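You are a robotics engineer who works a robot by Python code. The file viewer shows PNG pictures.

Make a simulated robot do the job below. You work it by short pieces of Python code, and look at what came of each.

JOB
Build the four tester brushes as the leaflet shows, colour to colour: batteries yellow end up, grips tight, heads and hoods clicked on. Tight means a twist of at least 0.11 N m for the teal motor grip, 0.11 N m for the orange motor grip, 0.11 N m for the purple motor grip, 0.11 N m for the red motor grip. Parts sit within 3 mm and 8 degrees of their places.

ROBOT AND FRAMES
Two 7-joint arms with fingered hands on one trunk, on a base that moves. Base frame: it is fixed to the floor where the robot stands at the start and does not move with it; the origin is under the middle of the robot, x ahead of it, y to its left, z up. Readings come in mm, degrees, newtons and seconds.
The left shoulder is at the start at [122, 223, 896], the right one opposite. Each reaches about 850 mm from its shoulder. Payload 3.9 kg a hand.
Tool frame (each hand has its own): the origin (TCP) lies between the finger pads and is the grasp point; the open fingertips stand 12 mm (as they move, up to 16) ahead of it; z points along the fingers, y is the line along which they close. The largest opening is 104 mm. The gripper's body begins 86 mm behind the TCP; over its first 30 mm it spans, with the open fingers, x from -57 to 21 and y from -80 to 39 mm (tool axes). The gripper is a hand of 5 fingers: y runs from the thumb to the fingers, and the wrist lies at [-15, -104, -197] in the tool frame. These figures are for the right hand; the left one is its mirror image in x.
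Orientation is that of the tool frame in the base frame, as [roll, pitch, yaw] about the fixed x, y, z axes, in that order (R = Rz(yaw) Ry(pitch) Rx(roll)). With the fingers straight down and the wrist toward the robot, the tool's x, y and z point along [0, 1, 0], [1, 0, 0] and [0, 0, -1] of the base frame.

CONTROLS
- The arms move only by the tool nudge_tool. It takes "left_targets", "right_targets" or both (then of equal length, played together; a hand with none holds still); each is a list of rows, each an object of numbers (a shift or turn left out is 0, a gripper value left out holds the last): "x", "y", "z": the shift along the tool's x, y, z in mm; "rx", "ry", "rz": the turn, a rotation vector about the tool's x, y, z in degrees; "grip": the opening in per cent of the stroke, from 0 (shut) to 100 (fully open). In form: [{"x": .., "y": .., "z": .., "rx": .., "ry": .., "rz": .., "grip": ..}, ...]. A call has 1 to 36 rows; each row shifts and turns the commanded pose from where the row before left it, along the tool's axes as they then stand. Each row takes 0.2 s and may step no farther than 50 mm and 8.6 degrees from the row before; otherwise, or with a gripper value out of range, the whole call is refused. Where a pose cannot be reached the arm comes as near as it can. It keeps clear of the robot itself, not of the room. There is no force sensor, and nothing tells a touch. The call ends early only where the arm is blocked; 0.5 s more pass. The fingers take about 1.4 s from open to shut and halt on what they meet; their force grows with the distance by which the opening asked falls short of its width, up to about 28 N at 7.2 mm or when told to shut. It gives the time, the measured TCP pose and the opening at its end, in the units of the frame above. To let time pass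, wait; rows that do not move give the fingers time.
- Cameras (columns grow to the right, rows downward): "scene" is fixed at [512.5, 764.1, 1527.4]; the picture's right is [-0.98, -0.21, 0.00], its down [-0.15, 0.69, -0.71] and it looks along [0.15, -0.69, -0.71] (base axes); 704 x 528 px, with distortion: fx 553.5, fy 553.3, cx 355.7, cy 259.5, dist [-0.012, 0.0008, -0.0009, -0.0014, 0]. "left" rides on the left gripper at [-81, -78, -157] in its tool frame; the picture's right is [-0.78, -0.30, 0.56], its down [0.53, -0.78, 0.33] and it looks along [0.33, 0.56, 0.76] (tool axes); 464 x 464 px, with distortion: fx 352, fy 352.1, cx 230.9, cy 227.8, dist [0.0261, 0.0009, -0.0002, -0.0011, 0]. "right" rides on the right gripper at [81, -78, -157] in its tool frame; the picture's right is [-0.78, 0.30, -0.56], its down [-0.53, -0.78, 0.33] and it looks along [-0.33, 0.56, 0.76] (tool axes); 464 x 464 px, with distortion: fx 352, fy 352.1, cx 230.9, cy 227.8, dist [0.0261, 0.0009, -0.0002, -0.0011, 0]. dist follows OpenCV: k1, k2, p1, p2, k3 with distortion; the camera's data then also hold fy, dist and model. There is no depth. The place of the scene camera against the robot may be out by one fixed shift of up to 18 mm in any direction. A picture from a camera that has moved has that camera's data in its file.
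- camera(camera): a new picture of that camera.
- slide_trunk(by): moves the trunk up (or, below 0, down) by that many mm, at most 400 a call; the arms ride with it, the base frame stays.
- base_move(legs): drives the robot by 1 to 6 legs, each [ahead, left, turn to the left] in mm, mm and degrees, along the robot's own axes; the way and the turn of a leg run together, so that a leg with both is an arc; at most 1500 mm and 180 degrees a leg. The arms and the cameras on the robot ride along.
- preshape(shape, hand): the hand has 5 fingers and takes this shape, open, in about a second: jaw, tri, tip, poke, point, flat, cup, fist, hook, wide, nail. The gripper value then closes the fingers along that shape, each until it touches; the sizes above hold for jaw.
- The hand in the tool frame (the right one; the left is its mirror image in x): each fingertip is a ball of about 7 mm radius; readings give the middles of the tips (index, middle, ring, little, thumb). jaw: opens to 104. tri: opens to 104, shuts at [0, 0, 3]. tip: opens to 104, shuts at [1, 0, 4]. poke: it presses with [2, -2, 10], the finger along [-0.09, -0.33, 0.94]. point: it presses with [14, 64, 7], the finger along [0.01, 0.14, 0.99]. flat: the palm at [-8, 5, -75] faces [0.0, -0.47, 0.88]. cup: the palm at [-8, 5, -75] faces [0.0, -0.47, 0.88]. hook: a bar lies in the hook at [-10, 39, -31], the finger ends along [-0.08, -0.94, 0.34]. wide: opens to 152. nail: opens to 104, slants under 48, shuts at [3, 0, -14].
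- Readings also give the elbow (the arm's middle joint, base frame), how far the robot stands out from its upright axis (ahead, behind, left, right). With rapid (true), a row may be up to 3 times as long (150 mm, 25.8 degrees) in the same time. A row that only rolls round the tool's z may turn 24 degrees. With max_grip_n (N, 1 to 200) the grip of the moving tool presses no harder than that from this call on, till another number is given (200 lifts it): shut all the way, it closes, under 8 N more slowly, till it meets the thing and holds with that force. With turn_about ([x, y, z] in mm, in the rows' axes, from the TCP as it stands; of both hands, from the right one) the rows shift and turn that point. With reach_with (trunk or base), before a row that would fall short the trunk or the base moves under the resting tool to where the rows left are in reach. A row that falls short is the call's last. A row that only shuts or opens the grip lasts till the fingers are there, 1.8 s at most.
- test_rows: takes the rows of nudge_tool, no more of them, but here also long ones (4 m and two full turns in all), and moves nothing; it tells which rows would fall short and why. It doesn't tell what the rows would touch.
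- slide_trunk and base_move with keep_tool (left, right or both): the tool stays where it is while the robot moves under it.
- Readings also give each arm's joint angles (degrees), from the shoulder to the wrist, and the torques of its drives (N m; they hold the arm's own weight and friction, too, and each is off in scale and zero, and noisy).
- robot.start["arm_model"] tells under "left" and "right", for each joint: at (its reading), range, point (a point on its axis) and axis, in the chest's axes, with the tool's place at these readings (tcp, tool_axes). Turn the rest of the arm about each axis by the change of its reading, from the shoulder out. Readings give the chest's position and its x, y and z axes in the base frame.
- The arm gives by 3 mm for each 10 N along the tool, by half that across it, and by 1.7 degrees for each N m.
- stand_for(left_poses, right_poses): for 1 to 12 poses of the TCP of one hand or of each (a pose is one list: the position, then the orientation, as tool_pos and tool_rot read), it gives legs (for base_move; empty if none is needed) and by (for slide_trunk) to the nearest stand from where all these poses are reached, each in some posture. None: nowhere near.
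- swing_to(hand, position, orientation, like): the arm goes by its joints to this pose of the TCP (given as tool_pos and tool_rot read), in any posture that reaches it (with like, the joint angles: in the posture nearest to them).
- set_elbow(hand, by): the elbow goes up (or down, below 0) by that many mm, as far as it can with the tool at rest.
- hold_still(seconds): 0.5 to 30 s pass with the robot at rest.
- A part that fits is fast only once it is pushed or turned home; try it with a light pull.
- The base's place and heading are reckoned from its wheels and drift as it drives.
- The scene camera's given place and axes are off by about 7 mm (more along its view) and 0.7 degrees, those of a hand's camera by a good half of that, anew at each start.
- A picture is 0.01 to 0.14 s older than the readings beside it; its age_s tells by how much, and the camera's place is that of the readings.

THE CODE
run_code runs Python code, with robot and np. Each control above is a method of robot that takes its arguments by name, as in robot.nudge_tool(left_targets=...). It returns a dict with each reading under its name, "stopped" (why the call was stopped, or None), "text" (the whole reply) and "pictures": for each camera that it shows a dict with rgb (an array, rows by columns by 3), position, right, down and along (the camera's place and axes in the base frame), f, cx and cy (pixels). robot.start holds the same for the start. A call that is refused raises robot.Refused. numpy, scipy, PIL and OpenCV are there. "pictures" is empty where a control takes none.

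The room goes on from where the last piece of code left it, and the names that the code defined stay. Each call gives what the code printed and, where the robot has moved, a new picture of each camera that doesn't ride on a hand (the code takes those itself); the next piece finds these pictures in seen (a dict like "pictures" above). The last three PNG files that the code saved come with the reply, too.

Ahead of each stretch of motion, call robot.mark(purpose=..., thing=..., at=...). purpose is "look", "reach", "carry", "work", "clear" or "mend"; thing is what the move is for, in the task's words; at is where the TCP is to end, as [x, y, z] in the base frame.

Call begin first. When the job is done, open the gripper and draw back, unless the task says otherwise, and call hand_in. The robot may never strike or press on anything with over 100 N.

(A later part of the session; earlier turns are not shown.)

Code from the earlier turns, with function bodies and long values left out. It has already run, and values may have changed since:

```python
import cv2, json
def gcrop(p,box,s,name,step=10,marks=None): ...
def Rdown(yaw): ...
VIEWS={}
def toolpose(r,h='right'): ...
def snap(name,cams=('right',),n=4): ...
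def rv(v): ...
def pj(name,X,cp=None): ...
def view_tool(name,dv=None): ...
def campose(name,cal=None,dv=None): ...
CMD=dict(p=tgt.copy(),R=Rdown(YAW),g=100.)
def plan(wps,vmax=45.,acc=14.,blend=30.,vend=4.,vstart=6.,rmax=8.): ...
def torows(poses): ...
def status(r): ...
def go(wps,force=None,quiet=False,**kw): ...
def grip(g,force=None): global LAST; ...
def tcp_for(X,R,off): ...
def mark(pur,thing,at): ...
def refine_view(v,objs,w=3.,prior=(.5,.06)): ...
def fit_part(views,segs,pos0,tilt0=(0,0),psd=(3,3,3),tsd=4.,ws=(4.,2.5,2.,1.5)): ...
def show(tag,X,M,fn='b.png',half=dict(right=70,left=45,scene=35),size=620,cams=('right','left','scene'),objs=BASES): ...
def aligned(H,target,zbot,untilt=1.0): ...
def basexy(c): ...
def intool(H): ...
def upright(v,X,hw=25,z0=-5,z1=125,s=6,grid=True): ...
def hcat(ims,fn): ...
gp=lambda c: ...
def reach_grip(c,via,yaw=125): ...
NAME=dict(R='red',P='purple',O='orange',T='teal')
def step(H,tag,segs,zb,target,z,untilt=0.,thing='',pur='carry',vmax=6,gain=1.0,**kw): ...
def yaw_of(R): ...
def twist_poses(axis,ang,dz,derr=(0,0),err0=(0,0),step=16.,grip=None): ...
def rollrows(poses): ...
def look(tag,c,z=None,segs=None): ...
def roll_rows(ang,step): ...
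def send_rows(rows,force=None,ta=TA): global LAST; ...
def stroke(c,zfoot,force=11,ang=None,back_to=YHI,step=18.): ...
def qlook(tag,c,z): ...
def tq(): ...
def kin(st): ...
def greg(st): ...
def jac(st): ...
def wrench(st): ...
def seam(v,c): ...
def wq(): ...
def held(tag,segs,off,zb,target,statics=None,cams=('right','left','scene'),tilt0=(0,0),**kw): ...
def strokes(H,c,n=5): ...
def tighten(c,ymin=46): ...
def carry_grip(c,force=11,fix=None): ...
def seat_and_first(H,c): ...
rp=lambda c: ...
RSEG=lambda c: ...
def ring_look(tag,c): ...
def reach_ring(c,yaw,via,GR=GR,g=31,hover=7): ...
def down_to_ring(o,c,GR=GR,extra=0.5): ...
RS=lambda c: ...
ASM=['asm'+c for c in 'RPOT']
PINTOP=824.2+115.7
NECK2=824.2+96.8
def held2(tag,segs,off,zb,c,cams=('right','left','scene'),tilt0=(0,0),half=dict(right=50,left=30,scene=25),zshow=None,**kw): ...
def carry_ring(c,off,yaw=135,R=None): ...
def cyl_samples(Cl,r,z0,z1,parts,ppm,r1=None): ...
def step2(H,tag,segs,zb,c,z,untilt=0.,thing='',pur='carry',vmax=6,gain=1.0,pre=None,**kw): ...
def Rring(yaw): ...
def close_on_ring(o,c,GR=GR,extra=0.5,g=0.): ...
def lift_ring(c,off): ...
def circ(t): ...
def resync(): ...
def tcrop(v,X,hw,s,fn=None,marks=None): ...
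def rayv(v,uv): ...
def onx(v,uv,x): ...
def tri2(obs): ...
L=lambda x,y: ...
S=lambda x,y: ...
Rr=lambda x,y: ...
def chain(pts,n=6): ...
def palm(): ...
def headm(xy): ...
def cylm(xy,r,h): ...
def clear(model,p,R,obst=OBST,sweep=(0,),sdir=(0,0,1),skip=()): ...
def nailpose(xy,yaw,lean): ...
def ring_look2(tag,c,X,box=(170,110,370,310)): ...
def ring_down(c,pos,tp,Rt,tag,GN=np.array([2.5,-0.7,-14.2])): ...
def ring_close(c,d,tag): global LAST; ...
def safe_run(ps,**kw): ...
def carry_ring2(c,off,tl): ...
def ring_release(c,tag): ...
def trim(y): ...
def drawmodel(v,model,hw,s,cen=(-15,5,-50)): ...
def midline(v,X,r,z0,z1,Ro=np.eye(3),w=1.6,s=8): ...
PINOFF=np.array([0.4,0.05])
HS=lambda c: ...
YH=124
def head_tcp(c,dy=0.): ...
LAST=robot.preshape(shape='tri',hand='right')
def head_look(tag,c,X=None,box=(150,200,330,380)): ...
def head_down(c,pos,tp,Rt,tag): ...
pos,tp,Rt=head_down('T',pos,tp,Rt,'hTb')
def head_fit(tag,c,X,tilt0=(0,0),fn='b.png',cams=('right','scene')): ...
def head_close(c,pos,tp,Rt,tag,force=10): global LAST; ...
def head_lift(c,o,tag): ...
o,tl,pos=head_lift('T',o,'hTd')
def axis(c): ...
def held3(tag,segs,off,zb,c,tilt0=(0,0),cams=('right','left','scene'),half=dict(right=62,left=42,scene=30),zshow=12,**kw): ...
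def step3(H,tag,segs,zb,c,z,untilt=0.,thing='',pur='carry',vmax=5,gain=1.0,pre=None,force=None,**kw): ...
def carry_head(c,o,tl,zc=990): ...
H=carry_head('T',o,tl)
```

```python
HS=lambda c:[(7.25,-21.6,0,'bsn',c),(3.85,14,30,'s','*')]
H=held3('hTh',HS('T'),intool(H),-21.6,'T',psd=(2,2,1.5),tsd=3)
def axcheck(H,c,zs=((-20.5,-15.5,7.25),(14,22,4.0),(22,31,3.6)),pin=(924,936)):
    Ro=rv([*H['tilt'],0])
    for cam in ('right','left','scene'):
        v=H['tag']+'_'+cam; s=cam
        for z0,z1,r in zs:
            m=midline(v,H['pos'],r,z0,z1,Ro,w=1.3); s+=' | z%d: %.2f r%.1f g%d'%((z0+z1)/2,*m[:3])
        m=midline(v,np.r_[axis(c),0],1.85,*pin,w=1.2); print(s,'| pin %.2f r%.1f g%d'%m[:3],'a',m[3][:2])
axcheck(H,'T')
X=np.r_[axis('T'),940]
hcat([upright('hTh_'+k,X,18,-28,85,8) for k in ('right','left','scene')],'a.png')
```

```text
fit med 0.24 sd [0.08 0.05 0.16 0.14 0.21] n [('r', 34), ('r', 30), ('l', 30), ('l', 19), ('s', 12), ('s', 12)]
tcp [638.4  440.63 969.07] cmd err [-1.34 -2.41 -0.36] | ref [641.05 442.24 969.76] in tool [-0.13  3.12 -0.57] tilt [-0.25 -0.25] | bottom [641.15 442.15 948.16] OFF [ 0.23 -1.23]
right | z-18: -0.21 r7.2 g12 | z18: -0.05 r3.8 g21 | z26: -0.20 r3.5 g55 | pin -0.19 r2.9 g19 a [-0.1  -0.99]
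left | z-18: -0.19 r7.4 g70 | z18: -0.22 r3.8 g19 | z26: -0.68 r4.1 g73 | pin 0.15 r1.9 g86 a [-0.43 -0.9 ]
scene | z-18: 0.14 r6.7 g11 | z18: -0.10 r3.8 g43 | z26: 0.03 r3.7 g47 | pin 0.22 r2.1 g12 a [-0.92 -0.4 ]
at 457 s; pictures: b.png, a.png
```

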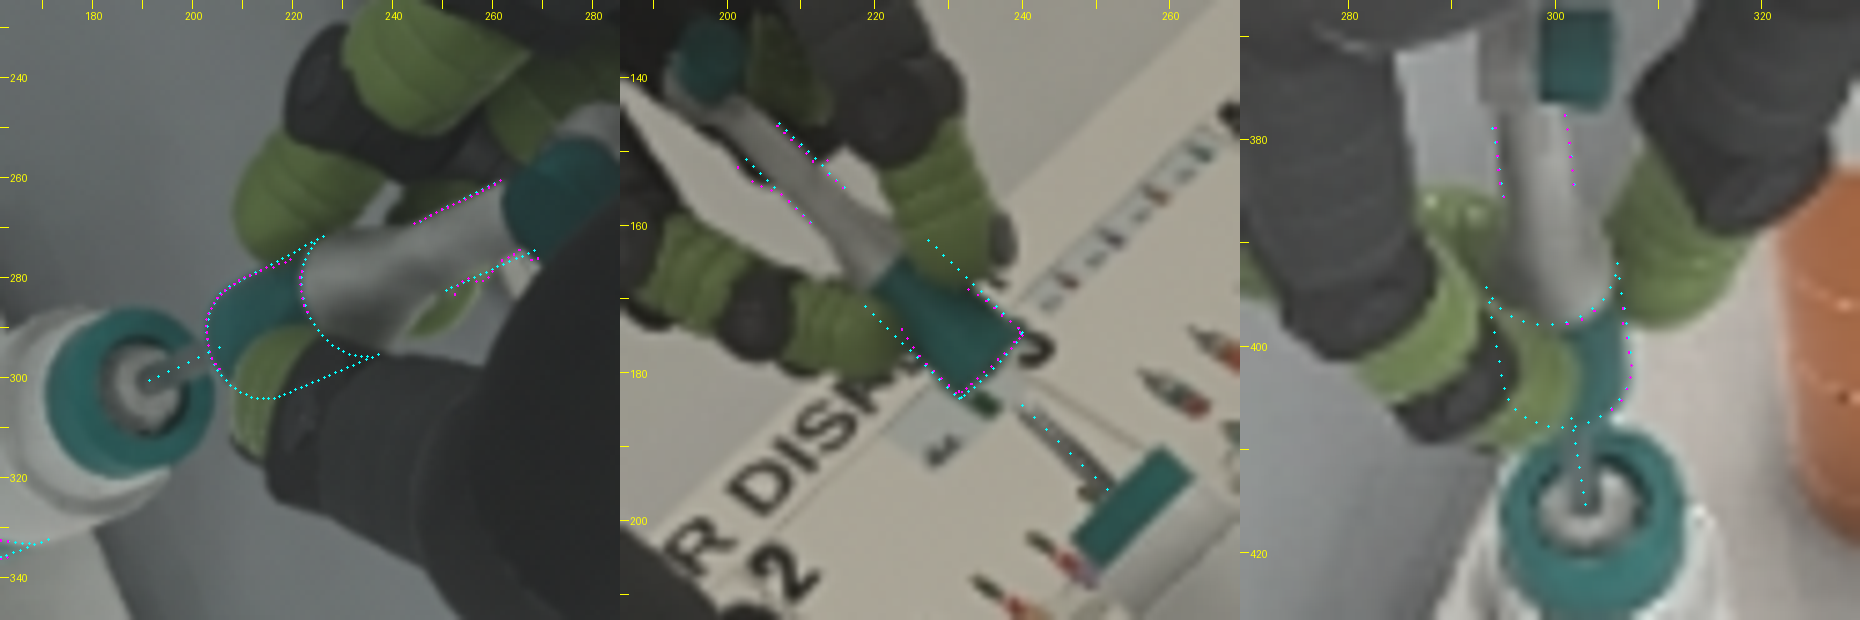

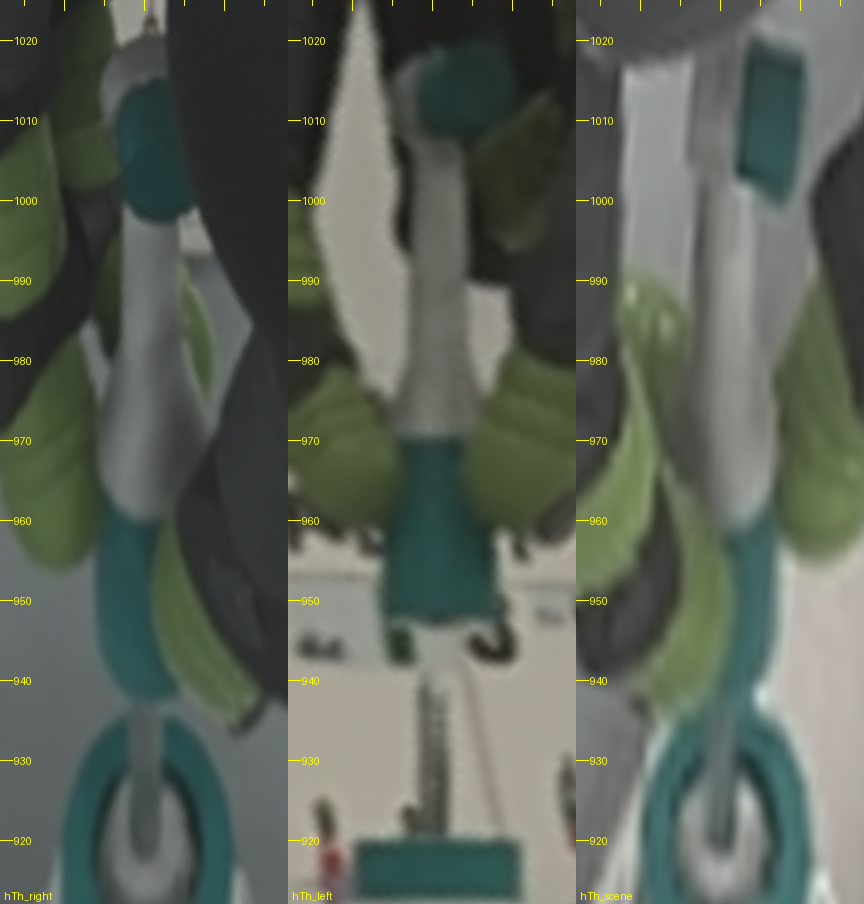

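```python
H=step3(H,'hTi',HS('T'),-21.6,'T',942.3,thing='teal head',gain=0.9,vmax=3,psd=(1.5,1.5,1.5),tsd=2); axcheck(H,'T',pin=(922,930))
```

```text
t 457.6 pos [637.8 443.2 964.1] err [-1.73 -0.95  0.54] rot err [ 0.   -0.05  0.18] open 5.6 stopped None
   yaw 124 res [ 0.31 -0.06  0.07  0.03] F [-0.65 -0.93 -0.41] M [ 0.28 -0.2   0.02] tips [[7.7, 9.7, 4.2], [-8.7, 10.9, 2.3], [-0.1, -9.5, 2.5]]
fit med 0.18 sd [0.08 0.05 0.12 0.13 0.23] n [('r', 32), ('r', 28), ('l', 31), ('l', 20), ('s', 15), ('s', 10)]
tcp [636.99 442.75 963.63] cmd err [-2.54 -1.41  0.07] | ref [639.91 443.84 963.35] in tool [-0.73  3.02  0.39] tilt [-1.02  0.32] | bottom [639.79 443.46 941.75] OFF [-1.13  0.08]
right | z-18: -0.53 r6.9 g12 | z18: -0.11 r3.8 g16 | z26: -0.32 r3.4 g23 | pin -0.00 r1.8 g31 a [-0.12 -0.99]
left | z-18: 0.47 r8.0 g31 | z18: -0.09 r3.6 g25 | z26: -0.53 r4.2 g71 | pin 0.13 r1.9 g59 a [-0.43 -0.9 ]
scene | z-18: 0.56 r6.6 g29 | z18: 0.13 r3.9 g40 | z26: 0.17 r3.4 g36 | pin 0.25 r1.8 g26 a [-0.92 -0.4 ]
at 458 s; pictures: scene, b.png
```

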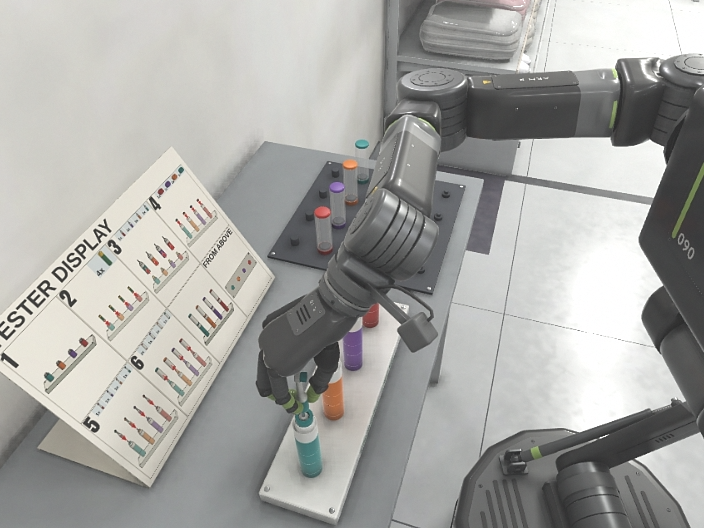

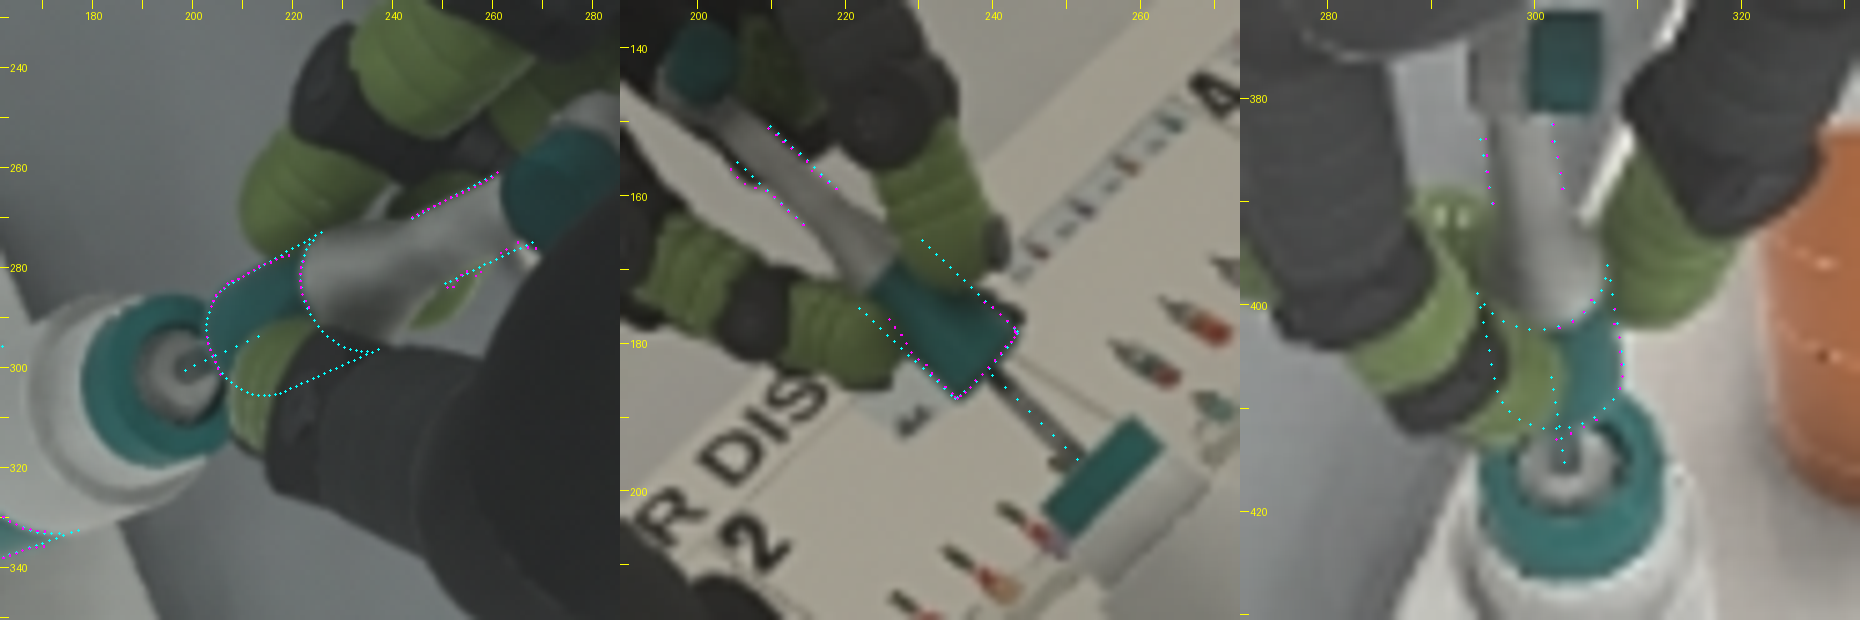

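```python
H=step3(H,'hTj',HS('T'),-21.6,'T',940.6,thing='teal head',gain=0.8,vmax=2,psd=(1.5,1.5,1.5),tsd=2); axcheck(H,'T',pin=(922,929))
```

```text
t 458.1 pos [639.9 442.3 962.1] err [-0.53 -1.78 -0.31] rot err [ 0.   -0.05  0.18] open 5.5 stopped None
   yaw 124 res [-0.11 -0.02  0.07 -0.04] F [ 0.47  1.45 -0.72] M [-0.17 -0.   -0.01] tips [[7.7, 9.7, 4.2], [-8.7, 10.9, 2.3], [-0.1, -9.5, 2.5]]
fit med 0.23 sd [0.08 0.05 0.12 0.13 0.25] n [('r', 31), ('r', 30), ('l', 32), ('l', 20), ('s', 14), ('s', 10)]
tcp [639.16 442.75 961.71] cmd err [-1.27 -1.33 -0.7 ] | ref [641.41 443.91 962.31] in tool [-0.29  2.54 -0.5 ] tilt [-1.03 -0.03] | bottom [641.42 443.52 940.71] OFF [0.51 0.15]
right | z-18: -0.57 r6.9 g11 | z18: -0.13 r3.8 g18 | z26: -0.29 r3.4 g20 | pin 0.07 r1.9 g30 a [-0.12 -0.99]
left | z-18: 0.37 r8.0 g50 | z18: -0.24 r3.8 g32 | z26: -0.61 r4.1 g70 | pin 0.13 r1.9 g59 a [-0.43 -0.9 ]
scene | z-18: 0.53 r6.6 g11 | z18: 0.05 r3.8 g49 | z26: 0.34 r3.8 g41 | pin 0.28 r1.8 g27 a [-0.92 -0.4 ]
at 458 s; pictures: scene, b.png
```

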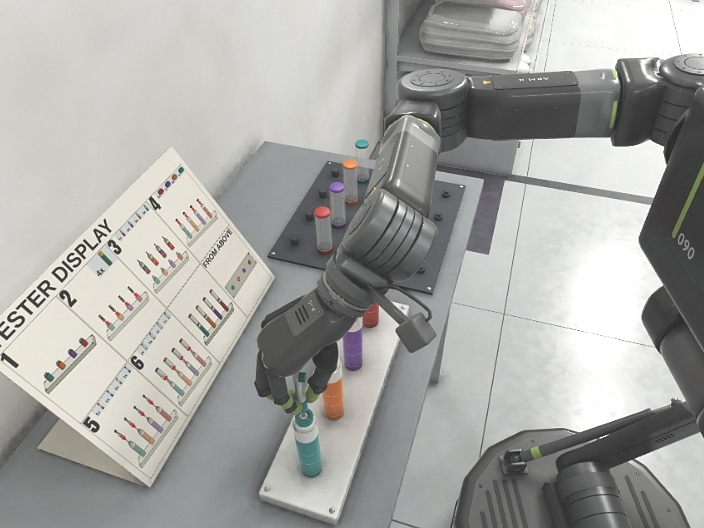

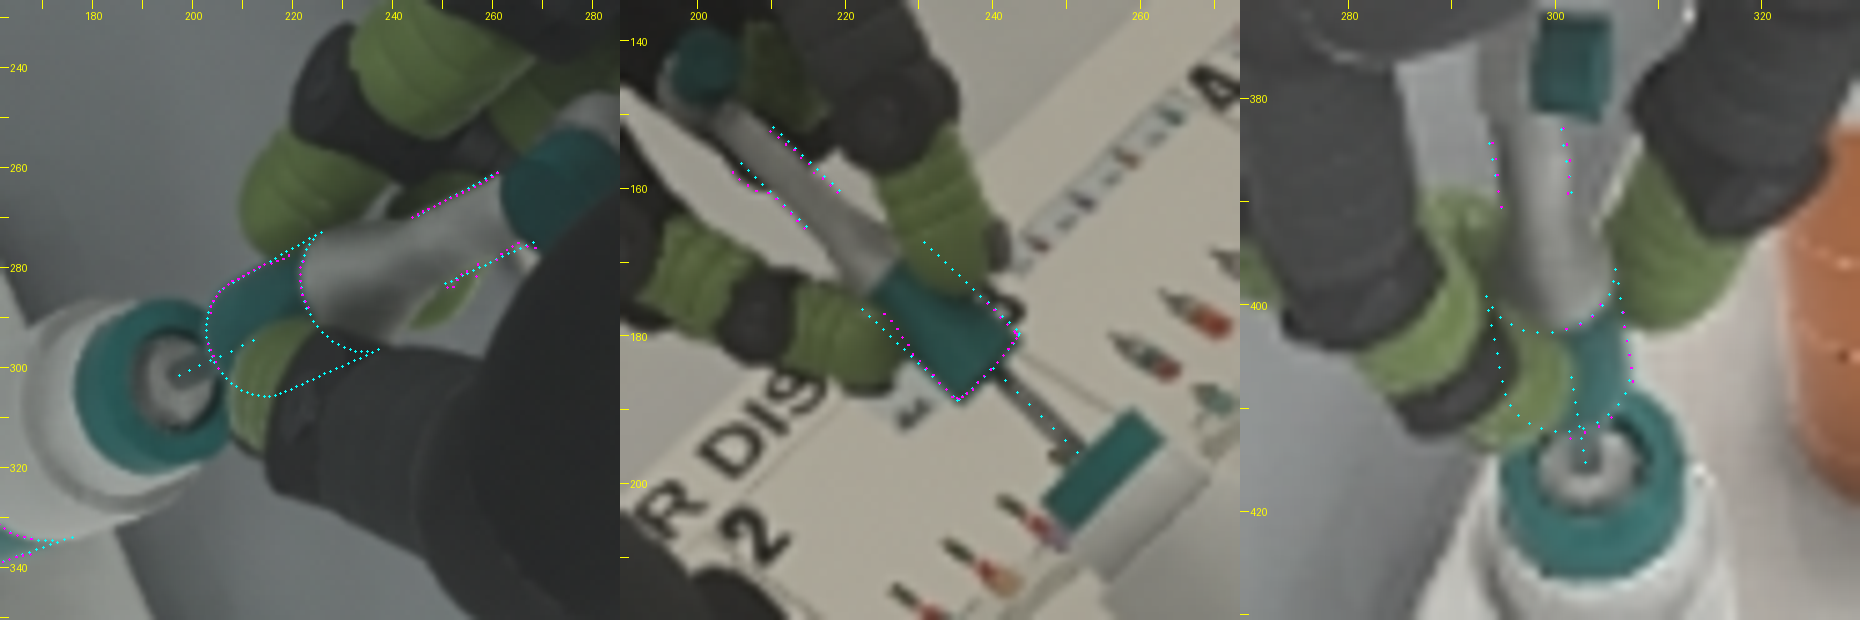

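```python
H=step3(H,'hTk',HS('T'),-21.6,'T',936.8,thing='teal head',gain=0.3,vmax=2,psd=(1.5,1.5,1.5),tsd=2)
```

```text
t 458.9 pos [639.2 442.9 958.7] err [-1.08 -1.14  0.2 ] rot err [ 0.12 -0.22 -0.03] open 5.5 stopped None
   yaw 124 res [-0.18  0.1   0.1  -0.03] F [ 0.62  1.72 -0.68] M [-0.21  0.14  0.02] tips [[7.7, 9.7, 4.2], [-8.7, 10.9, 2.3], [-0.1, -9.5, 2.5]]
fit med 0.22 sd [0.09 0.05 0.13 0.14 0.25] n [('r', 32), ('r', 29), ('l', 34), ('l', 20), ('s', 14), ('s', 9)]
tcp [638.1  442.77 957.69] cmd err [-2.18 -1.27 -0.81] | ref [640.55 443.91 958.23] in tool [-0.42  2.69 -0.44] tilt [-0.9   0.33] | bottom [640.43 443.57 936.64] OFF [-0.49  0.19]
at 459 s; pictures: scene, b.png
```

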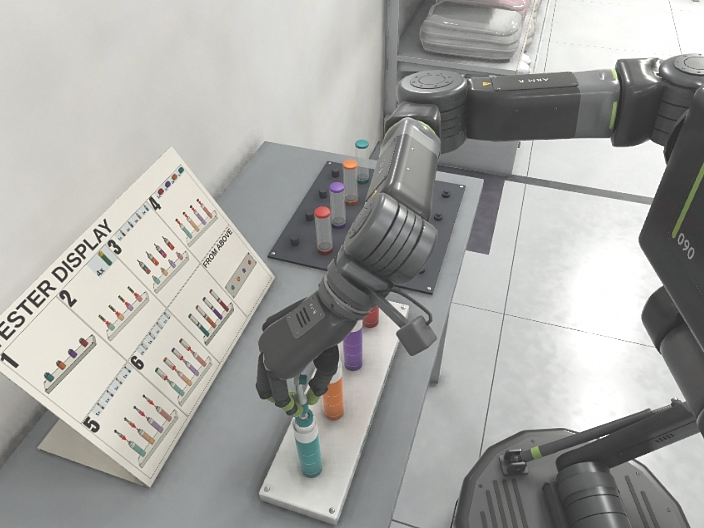

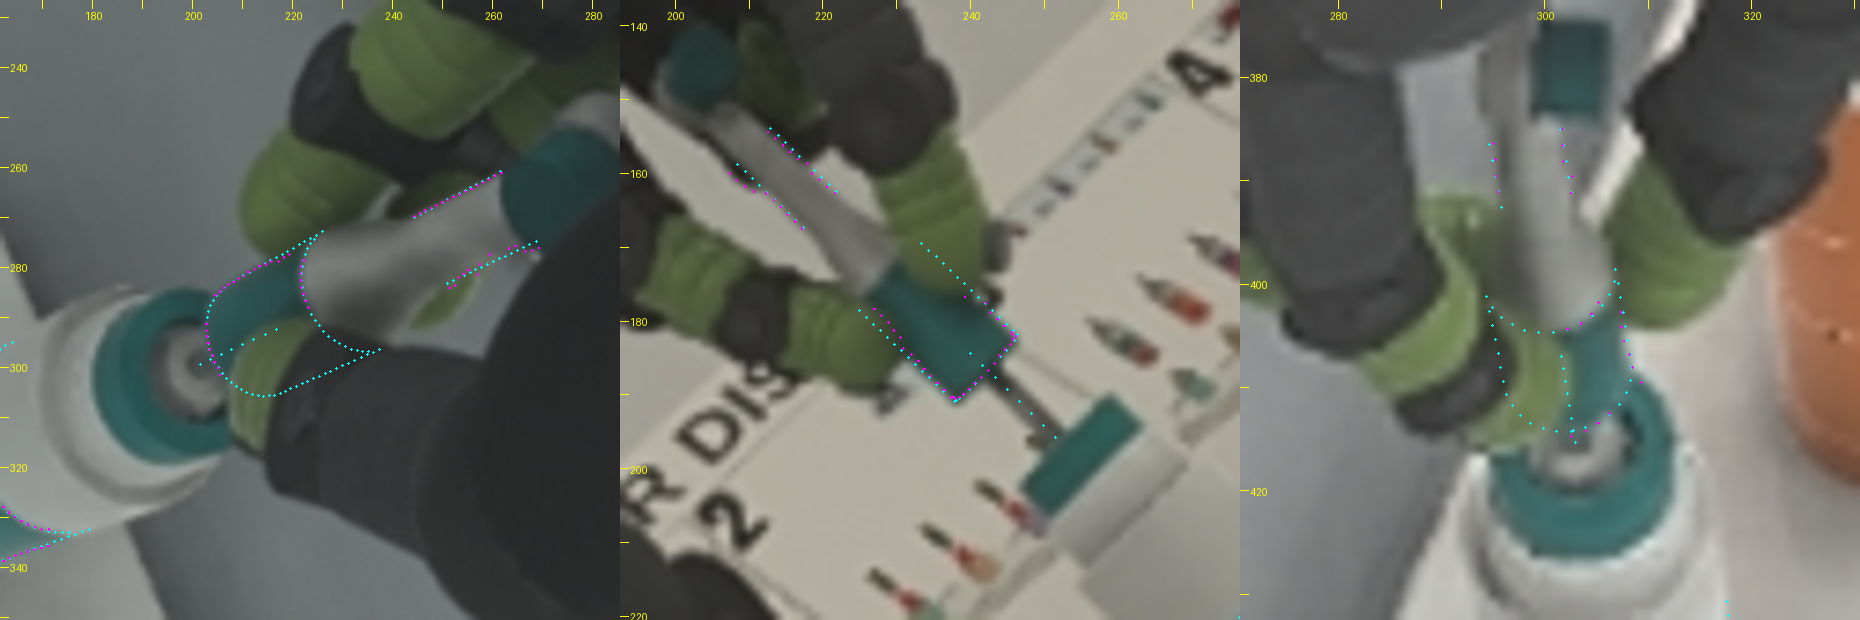

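```python
H=step3(H,'hTl',HS('T'),-21.6,'T',924.0,thing='teal head',gain=0.6,vmax=4,psd=(1.5,1.5,1.5),tsd=2)
```

```text
t 460.0 pos [638.3 443.  948.4] err [-2.27 -0.92  2.54] rot err [ 0.12 -0.22  0.27] open 6.1 stopped None
   yaw 124 res [ 0.23  0.58 -0.06 -0.01] F [-0.8   0.38 -6.42] M [ 0.24 -0.11  0.07] tips [[9.6, 9.0, 4.0], [-8.7, 10.9, 2.3], [-0.1, -9.5, 2.5]]
fit med 0.23 sd [0.08 0.06 0.13 0.18 0.25] n [('r', 31), ('r', 29), ('l', 26), ('l', 20), ('s', 11), ('s', 9)]
tcp [638.03 442.47 947.73] cmd err [-2.54 -1.46  1.86] | ref [640.72 443.27 949.16] in tool [-0.82  2.73 -1.34] tilt [-1.16 -0.13] | bottom [640.77 442.83 927.57] OFF [-0.15 -0.54]
at 460 s; pictures: scene, b.png
```

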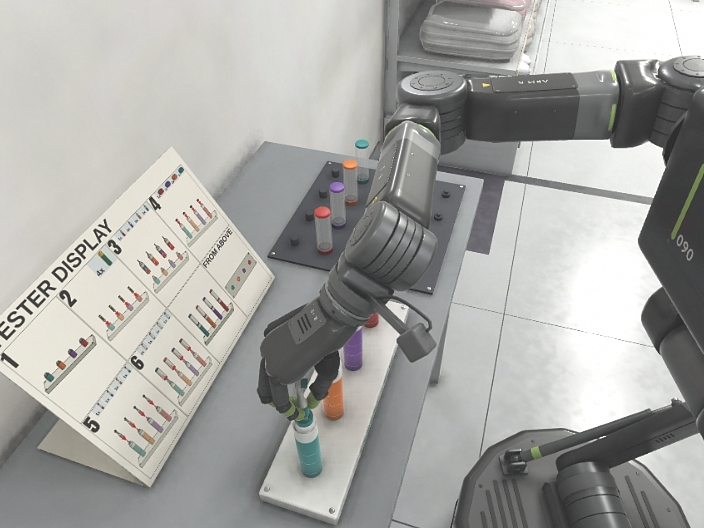

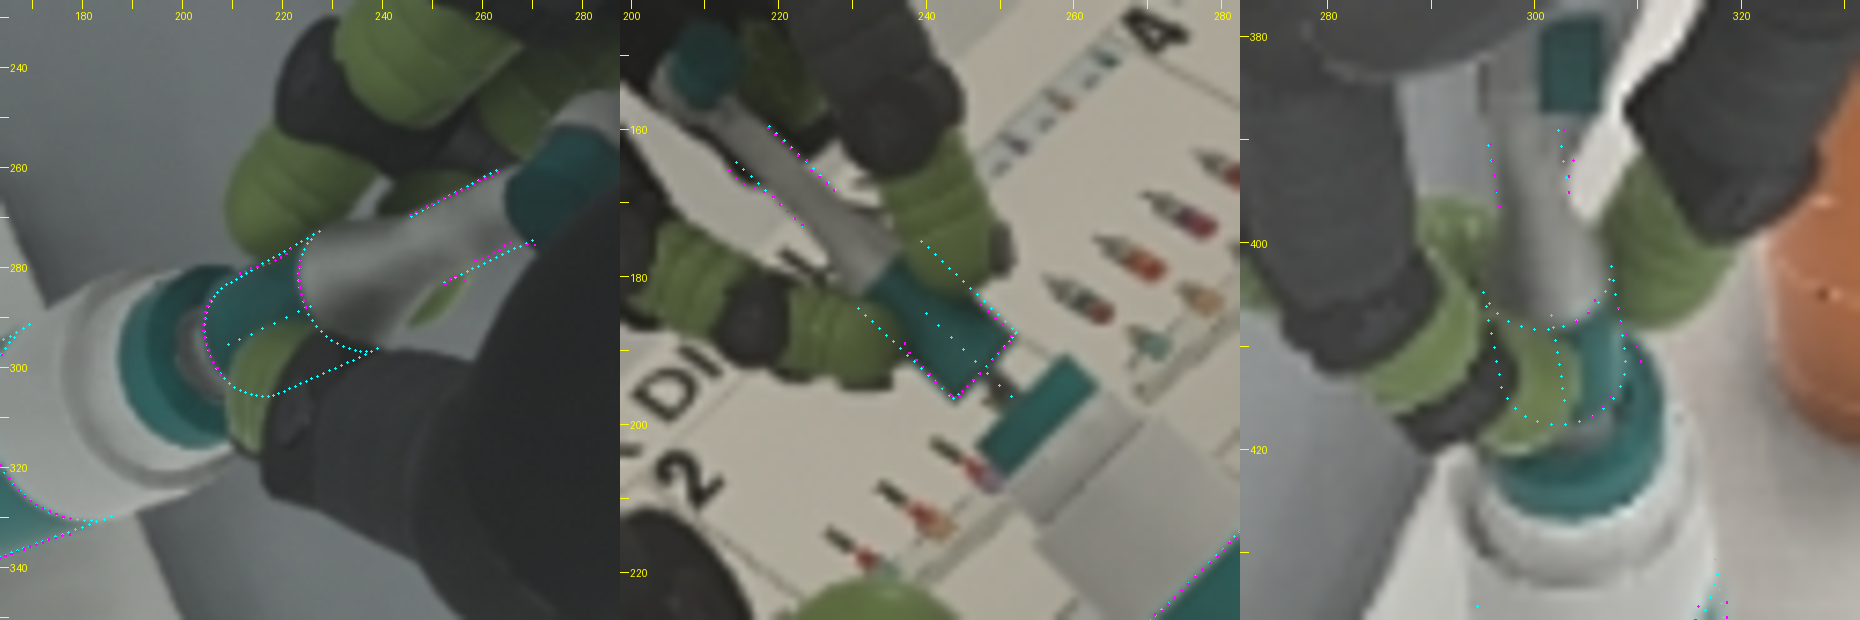

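```python
def push(H,tag,segs,zb,c,dz,thing,force=None,vmax=2,dxy=(0,0),guess=None,**kw):
    p=CMD['p']+[dxy[0],dxy[1],-dz]; mark('work',thing,p)
    go([(p,)],vmax=vmax,acc=2,vstart=1,vend=1,force=force)
    snap(tag,('right','left','scene')); wq()
    kw.setdefault('psd',(1.5,1.5,3)); kw.setdefault('tsd',2)
    return held3(tag,segs,intool(H),zb,c,tilt0=H['tilt'],**kw)
H=push(H,'hTm',HS('T'),-21.6,'T',5,'teal head',force=16,dxy=(0,0.3))
```

```text
t 460.9 pos [638.3 442.2 946.7] err [-2.27 -2.02  5.84] rot err [ 0.28 -0.46  0.07] open 6.0 stopped None
   yaw 124 res [ 0.1   1.03 -0.24 -0.01] F [ -1.01   1.63 -10.98] M [ 0.13 -0.11 -0.  ] tips [[8.2, 8.8, 4.0], [-8.7, 10.9, 2.3], [-0.2, -9.6, 3.0]]
fit med 0.24 sd [0.09 0.06 0.13 0.17 0.25] n [('r', 33), ('r', 22), ('l', 26), ('l', 18), ('s', 14), ('s', 9)]
tcp [638.09 442.38 946.28] cmd err [-2.48 -1.84  5.41] | ref [641.32 443.1  947.68] in tool [-1.18  3.14 -1.27] tilt [-0.1   1.03] | bottom [640.93 443.06 926.08] OFF [ 0.01 -0.31]
at 461 s; pictures: scene, b.png
```

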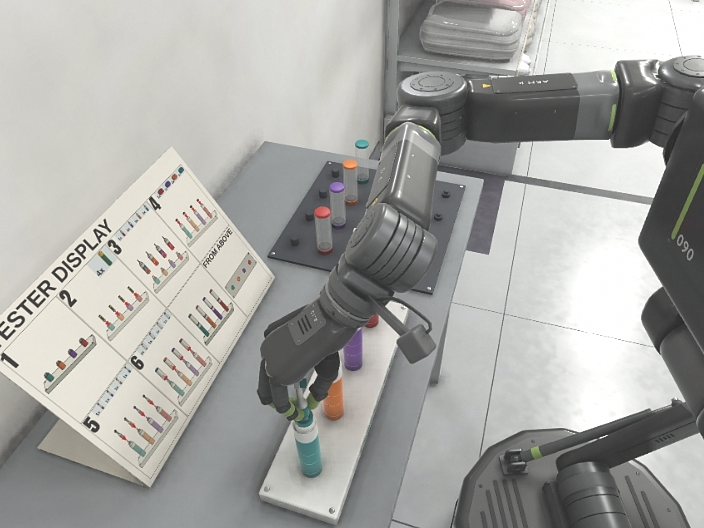

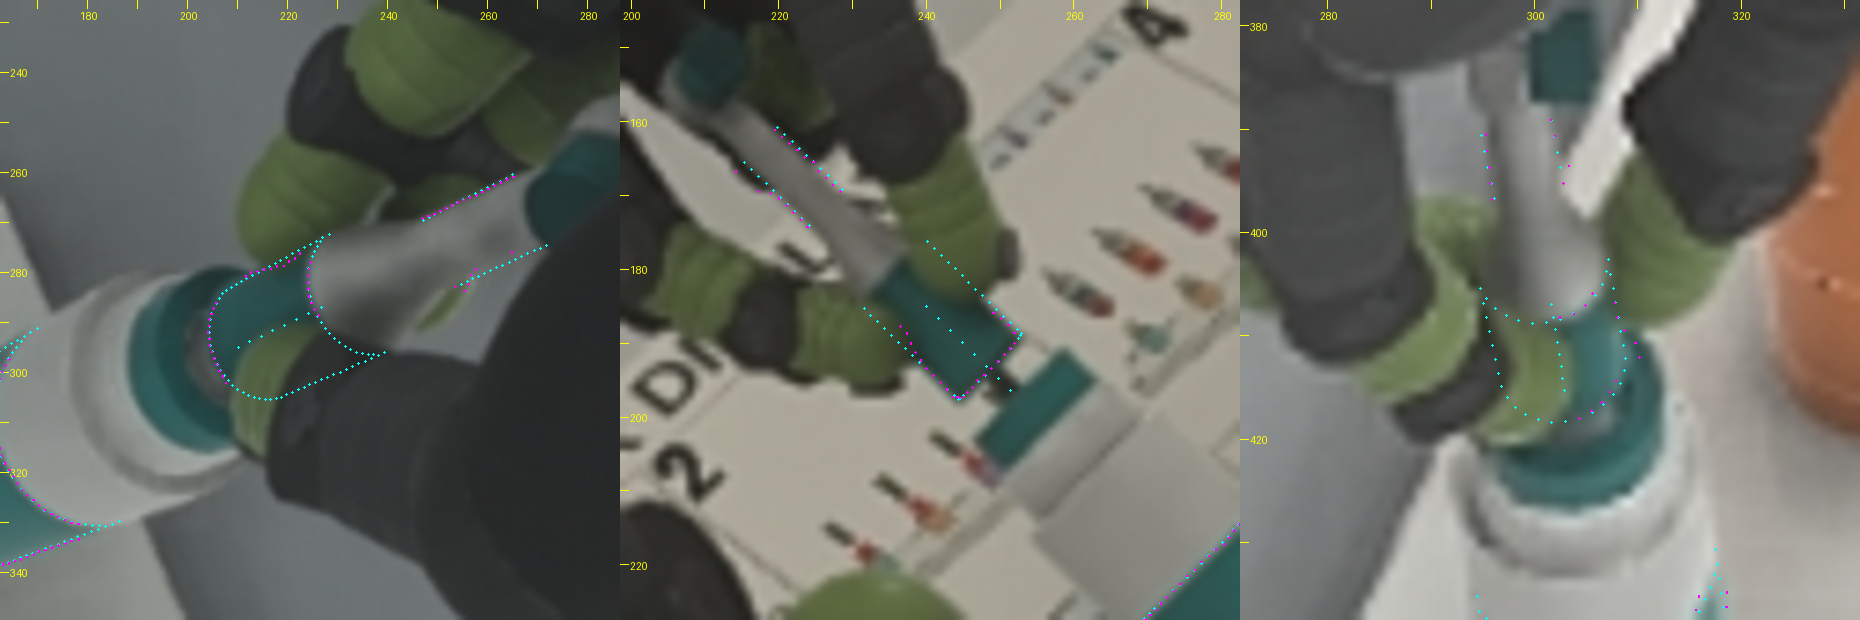

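```python
H=push(H,'hTn',HS('T'),-21.6,'T',5,'teal head',force=20)
```

```text
t 461.8 pos [637.9 443.1 939.8] err [-2.67 -1.12  3.94] rot err [ 0.15 -0.44  0.07] open 5.5 stopped None
   yaw 124 res [0.42 0.99 0.18 0.09] F [ -1.38   3.73 -10.22] M [ 0.08 -0.15 -0.07] tips [[9.2, 7.1, 2.7], [-8.7, 10.9, 2.3], [-1.3, -8.6, 1.6]]
fit med 0.25 sd [0.2  0.09 0.29 0.25 0.52] n [('r', 7), ('r', 26), ('l', 13), ('l', 20), ('s', 4), ('s', 10)]
tcp [637.81 442.43 940.22] cmd err [-2.76 -1.8   4.36] | ref [641.86 442.9  941.73] in tool [-1.84  3.69 -1.38] tilt [-2.2  -1.21] | bottom [642.32 442.07 920.15] OFF [ 1.41 -1.3 ]
at 462 s; pictures: scene, b.png
```

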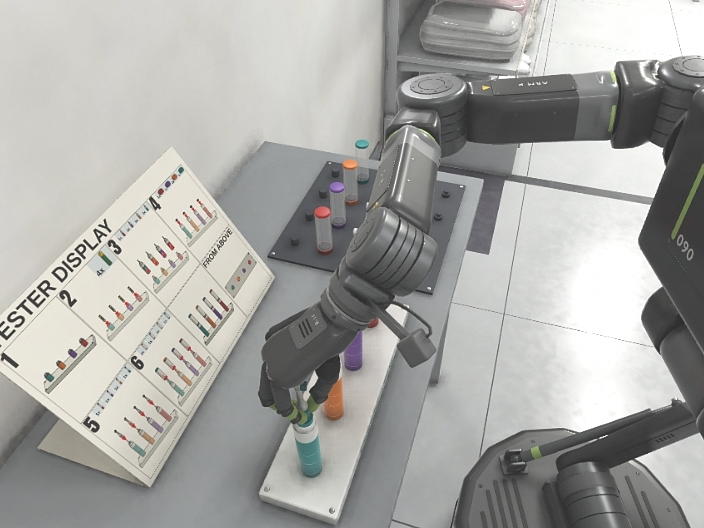

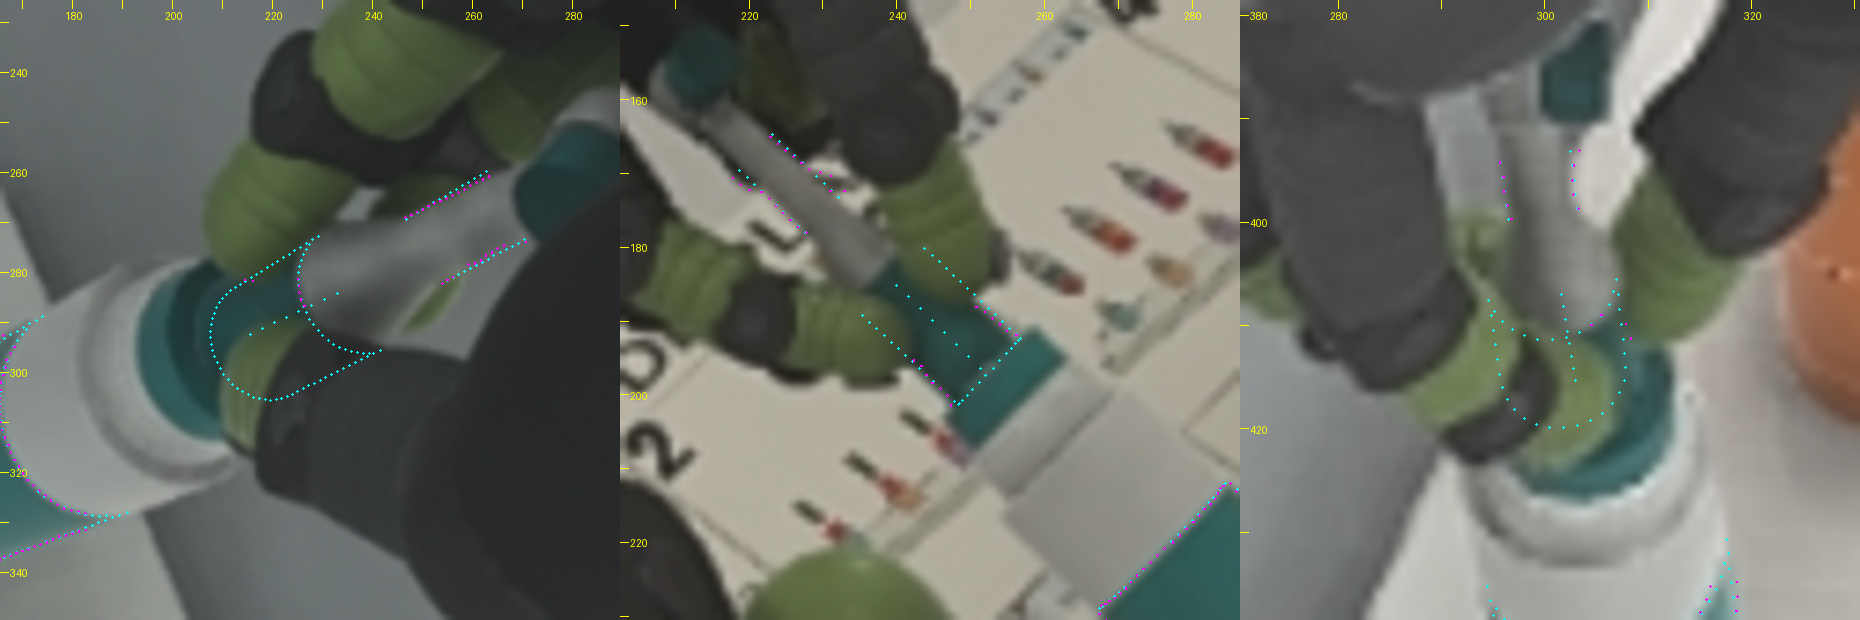

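```python
def boundary_z(v,c,zg,r=7.25):
    """height of the colour boundary of a head standing on axis c, from a side view"""
    C=campose(v)[1]; a=axis(c); d=C[:2]-a; d/=np.linalg.norm(d); n=np.array([-d[1],d[0]])
    zs=np.arange(zg-5,zg+5,.1); ang=np.radians(np.linspace(-18,18,7))
    Pp=np.array([[[*(a+r*(np.cos(t)*d+np.sin(t)*n)),z] for t in ang] for z in zs])
    uv=pj(v,Pp.reshape(-1,3)).reshape(len(zs),len(ang),2).astype(np.float32)
    im=cv2.remap(VIEWS[v]['rgb'].astype(np.float32),uv[...,0],uv[...,1],cv2.INTER_CUBIC).mean(1)
    g=np.linalg.norm(np.gradient(im,axis=0),axis=1); w=np.clip(g-.6*g.max(),0,None); return float(zs@w/w.sum())
print('pressed',boundary_z('hTn_left','T',942),boundary_z('hTn_right','T',942))
H=push(H,'hTo',HS('T'),-21.6,'T',-7.6,'teal head',force=9,vmax=3)
print('pulled',boundary_z('hTo_left','T',942),boundary_z('hTo_right','T',942))
```

```text
pressed 942.5753862926861 943.2695794140052
t 462.8 pos [637.4 442.7 941.6] err [-3.17 -1.52 -1.86] rot err [-0.08 -0.11 -0.02] open 5.6 stopped None
   yaw 124 res [0.43 0.41 0.49 0.04] F [-0.58  3.62  0.45] M [-0.36  0.29  0.02] tips [[8.8, 9.0, 3.5], [-9.6, 10.9, 4.7], [0.6, -10.3, 3.6]]
fit med 0.27 sd [0.17 0.07 0.26 0.2  0.46] n [('r', 13), ('r', 23), ('l', 13), ('l', 20), ('s', 7), ('s', 10)]
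tcp [637.85 442.68 941.45] cmd err [-2.72 -1.54 -2.02] | ref [641.57 442.63 941.45] in tool [-2.13  3.06  0.08] tilt [-1.82 -1.1 ] | bottom [641.99 441.95 919.86] OFF [ 1.07 -1.43]
pulled 942.5513250443821 942.9739212084575
at 463 s; pictures: scene, b.png
```

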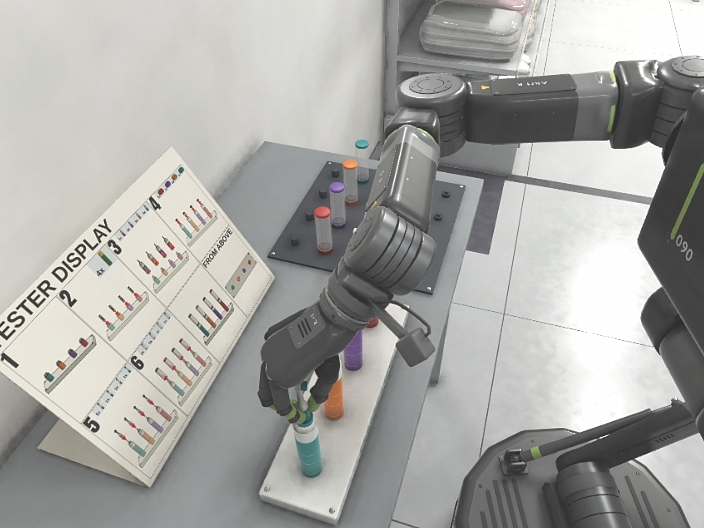

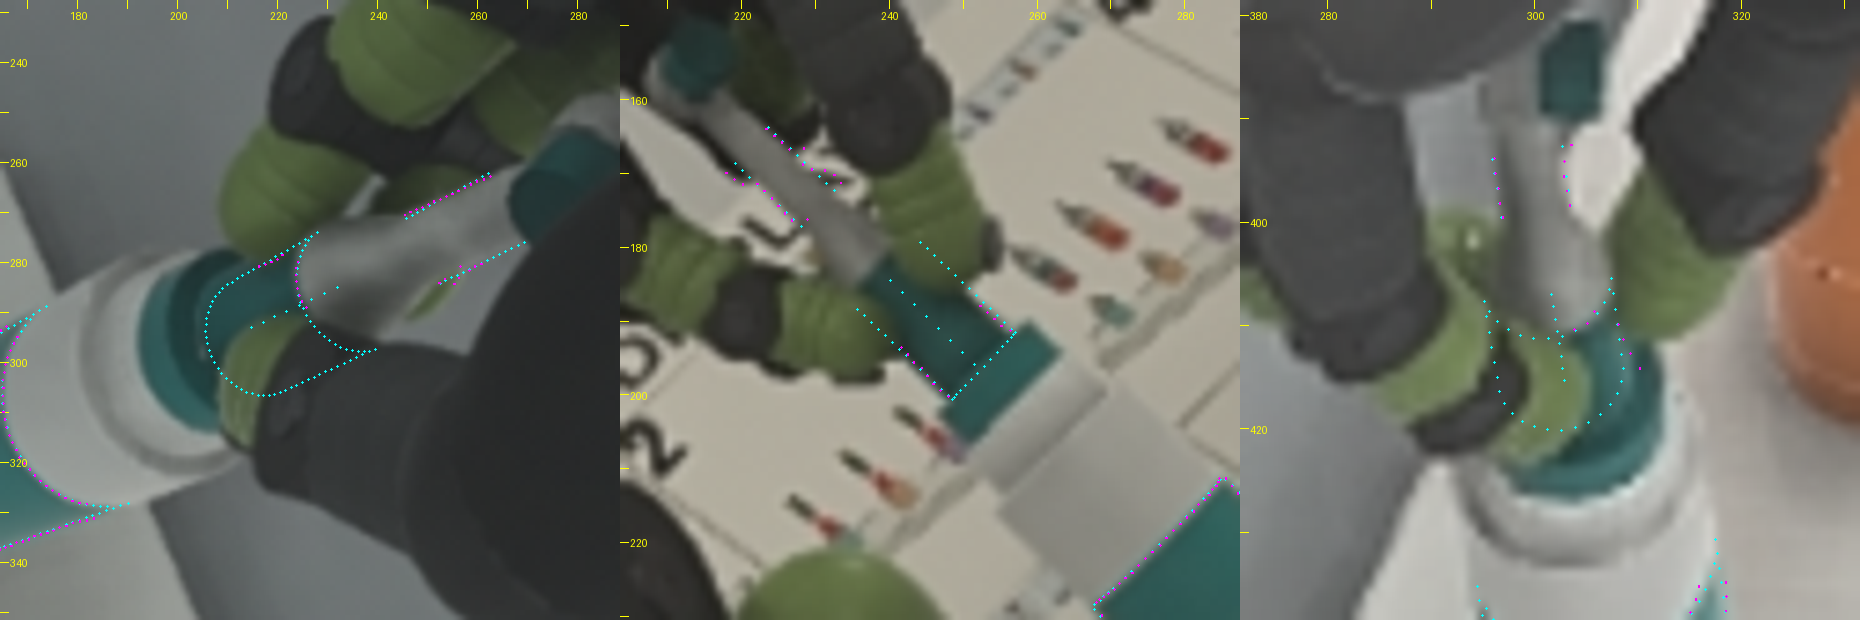

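```python
H=push(H,'hTp',HS('T'),-21.6,'T',-2.6,'teal head',vmax=2)
print('pulled',boundary_z('hTp_left','T',942),boundary_z('hTp_right','T',942))
```

```text
t 463.4 pos [637.7 442.8 942.1] err [-2.87 -1.42 -3.96] rot err [-0.11  0.12  0.18] open 6.8 stopped None
   yaw 124 res [-0.09 -0.51  0.61  0.06] F [1.38 2.46 5.55] M [-0.25  0.2   0.02] tips [[7.4, 9.1, 3.9], [-8.6, 10.5, 2.6], [0.6, -10.3, 3.6]]
fit med 0.33 sd [0.16 0.07 0.25 0.21 0.45] n [('r', 13), ('r', 30), ('l', 16), ('l', 20), ('s', 7), ('s', 10)]
tcp [638.09 442.76 942.2 ] cmd err [-2.48 -1.46 -3.86] | ref [641.36 442.72 942.19] in tool [-1.87  2.68  0.07] tilt [-1.62 -0.63] | bottom [641.59 442.11 920.6 ] OFF [ 0.68 -1.26]
pulled 942.5638395924443 943.3476478846463
at 463 s; pictures: scene, b.png
```

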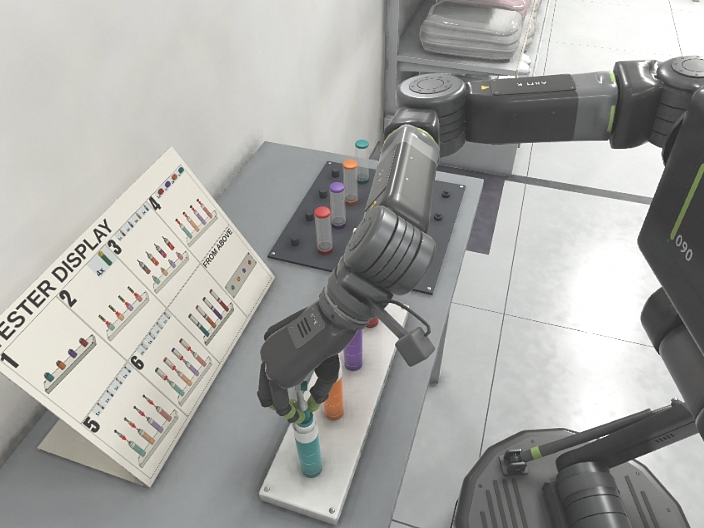

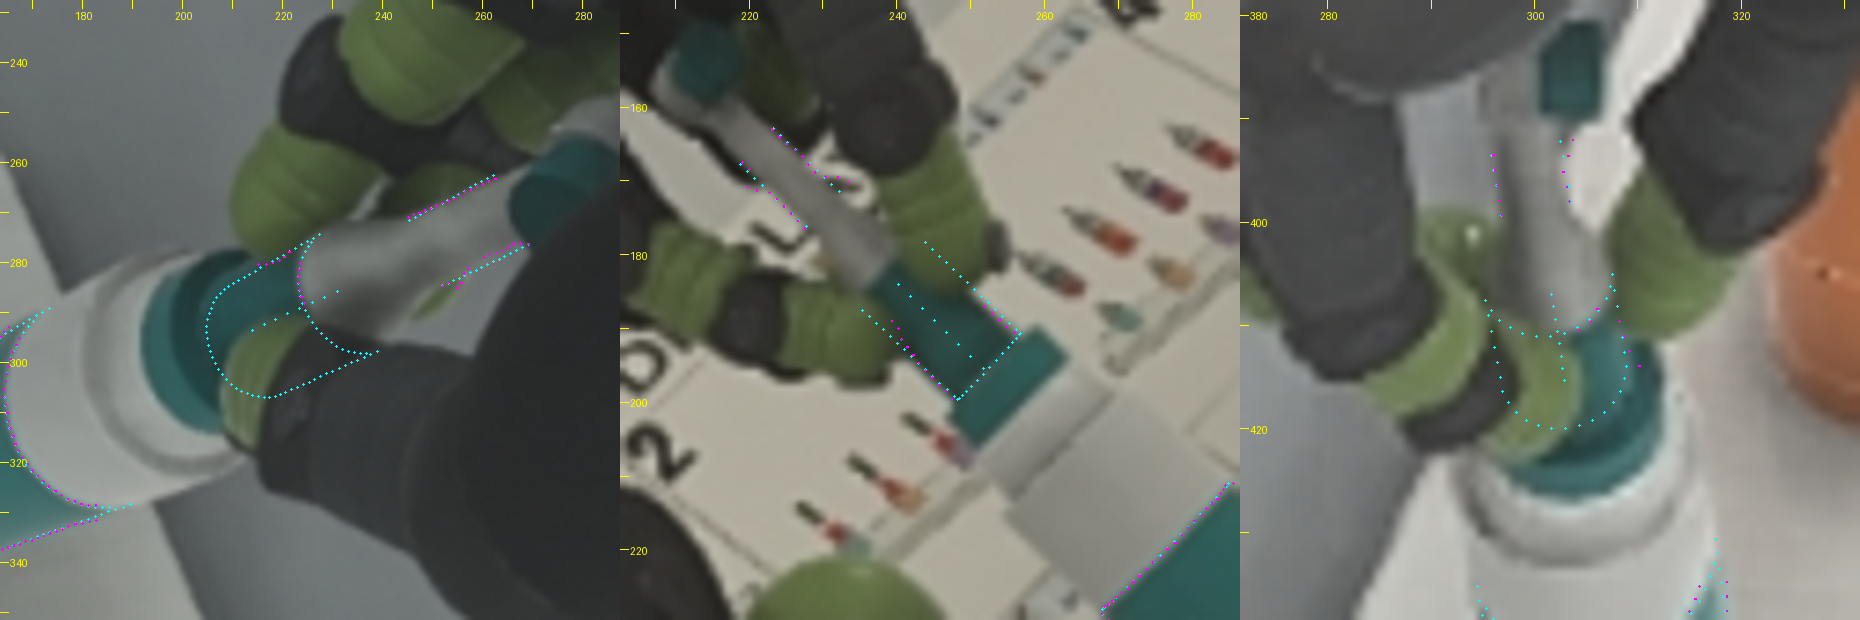

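```python
def leave_head(c,nxt_h,nxt_R,g_next,thing_next,ztop=1018,g=27,via=None):
    p0=CMD['p'].copy(); mark('clear',NAME[c]+' head',[p0[0],p0[1],ztop]); grip(g,force=28)
    mark('reach',thing_next,nxt_h)
    via=[([p0[0]-8,p0[1]-70,ztop],None,g),([640,max(nxt_h[1]+95,-40),965],nxt_R,g_next),([nxt_h[0],nxt_h[1],930],None,g_next)] if via is None else via
    ps=plan([([p0[0],p0[1],ztop],None,g)]+via+[(nxt_h,None,g_next)],blend=[9]+[40]*len(via),vmax=46,acc=9,vstart=5,vend=3)
    safe_run(ps); print(LAST['right_fingertips'])
def head_hover(c): return np.r_[head_tcp(c,1.)[:2]+[1.2,1.0],856]
h=head_hover('O'); p0=CMD['p']
ps=plan([([p0[0],p0[1],1018],None,27),([p0[0]-8,p0[1]-70,1018],None,27),([640,-40,965],Rdown(YH),26),([h[0],h[1],930],None,26),(h,None,26)],blend=[9,40,40,40],vmax=46,acc=9,vstart=5,vend=3)
print(np.round([a[0] for a in ps]).tolist())
```

```text
[[641.0, 444.0, 956.0], [641.0, 444.0, 974.0], [641.0, 444.0, 1001.0], [638.0, 421.0, 1018.0], [634.0, 377.0, 1017.0], [633.0, 331.0, 1013.0], [634.0, 286.0, 1007.0], [635.0, 240.0, 1001.0], [636.0, 195.0, 995.0], [637.0, 149.0, 989.0], [637.0, 104.0, 983.0], [638.0, 58.0, 978.0], [639.0, 13.0, 972.0], [640.0, -33.0, 966.0], [641.0, -78.0, 958.0], [641.0, -123.0, 950.0], [642.0, -168.0, 942.0], [643.0, -210.0, 931.0], [643.0, -230.0, 905.0], [643.0, -232.0, 880.0], [643.0, -232.0, 863.0], [643.0, -232.0, 856.0]]
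at 463 s; pictures: none, as the robot has not moved
```

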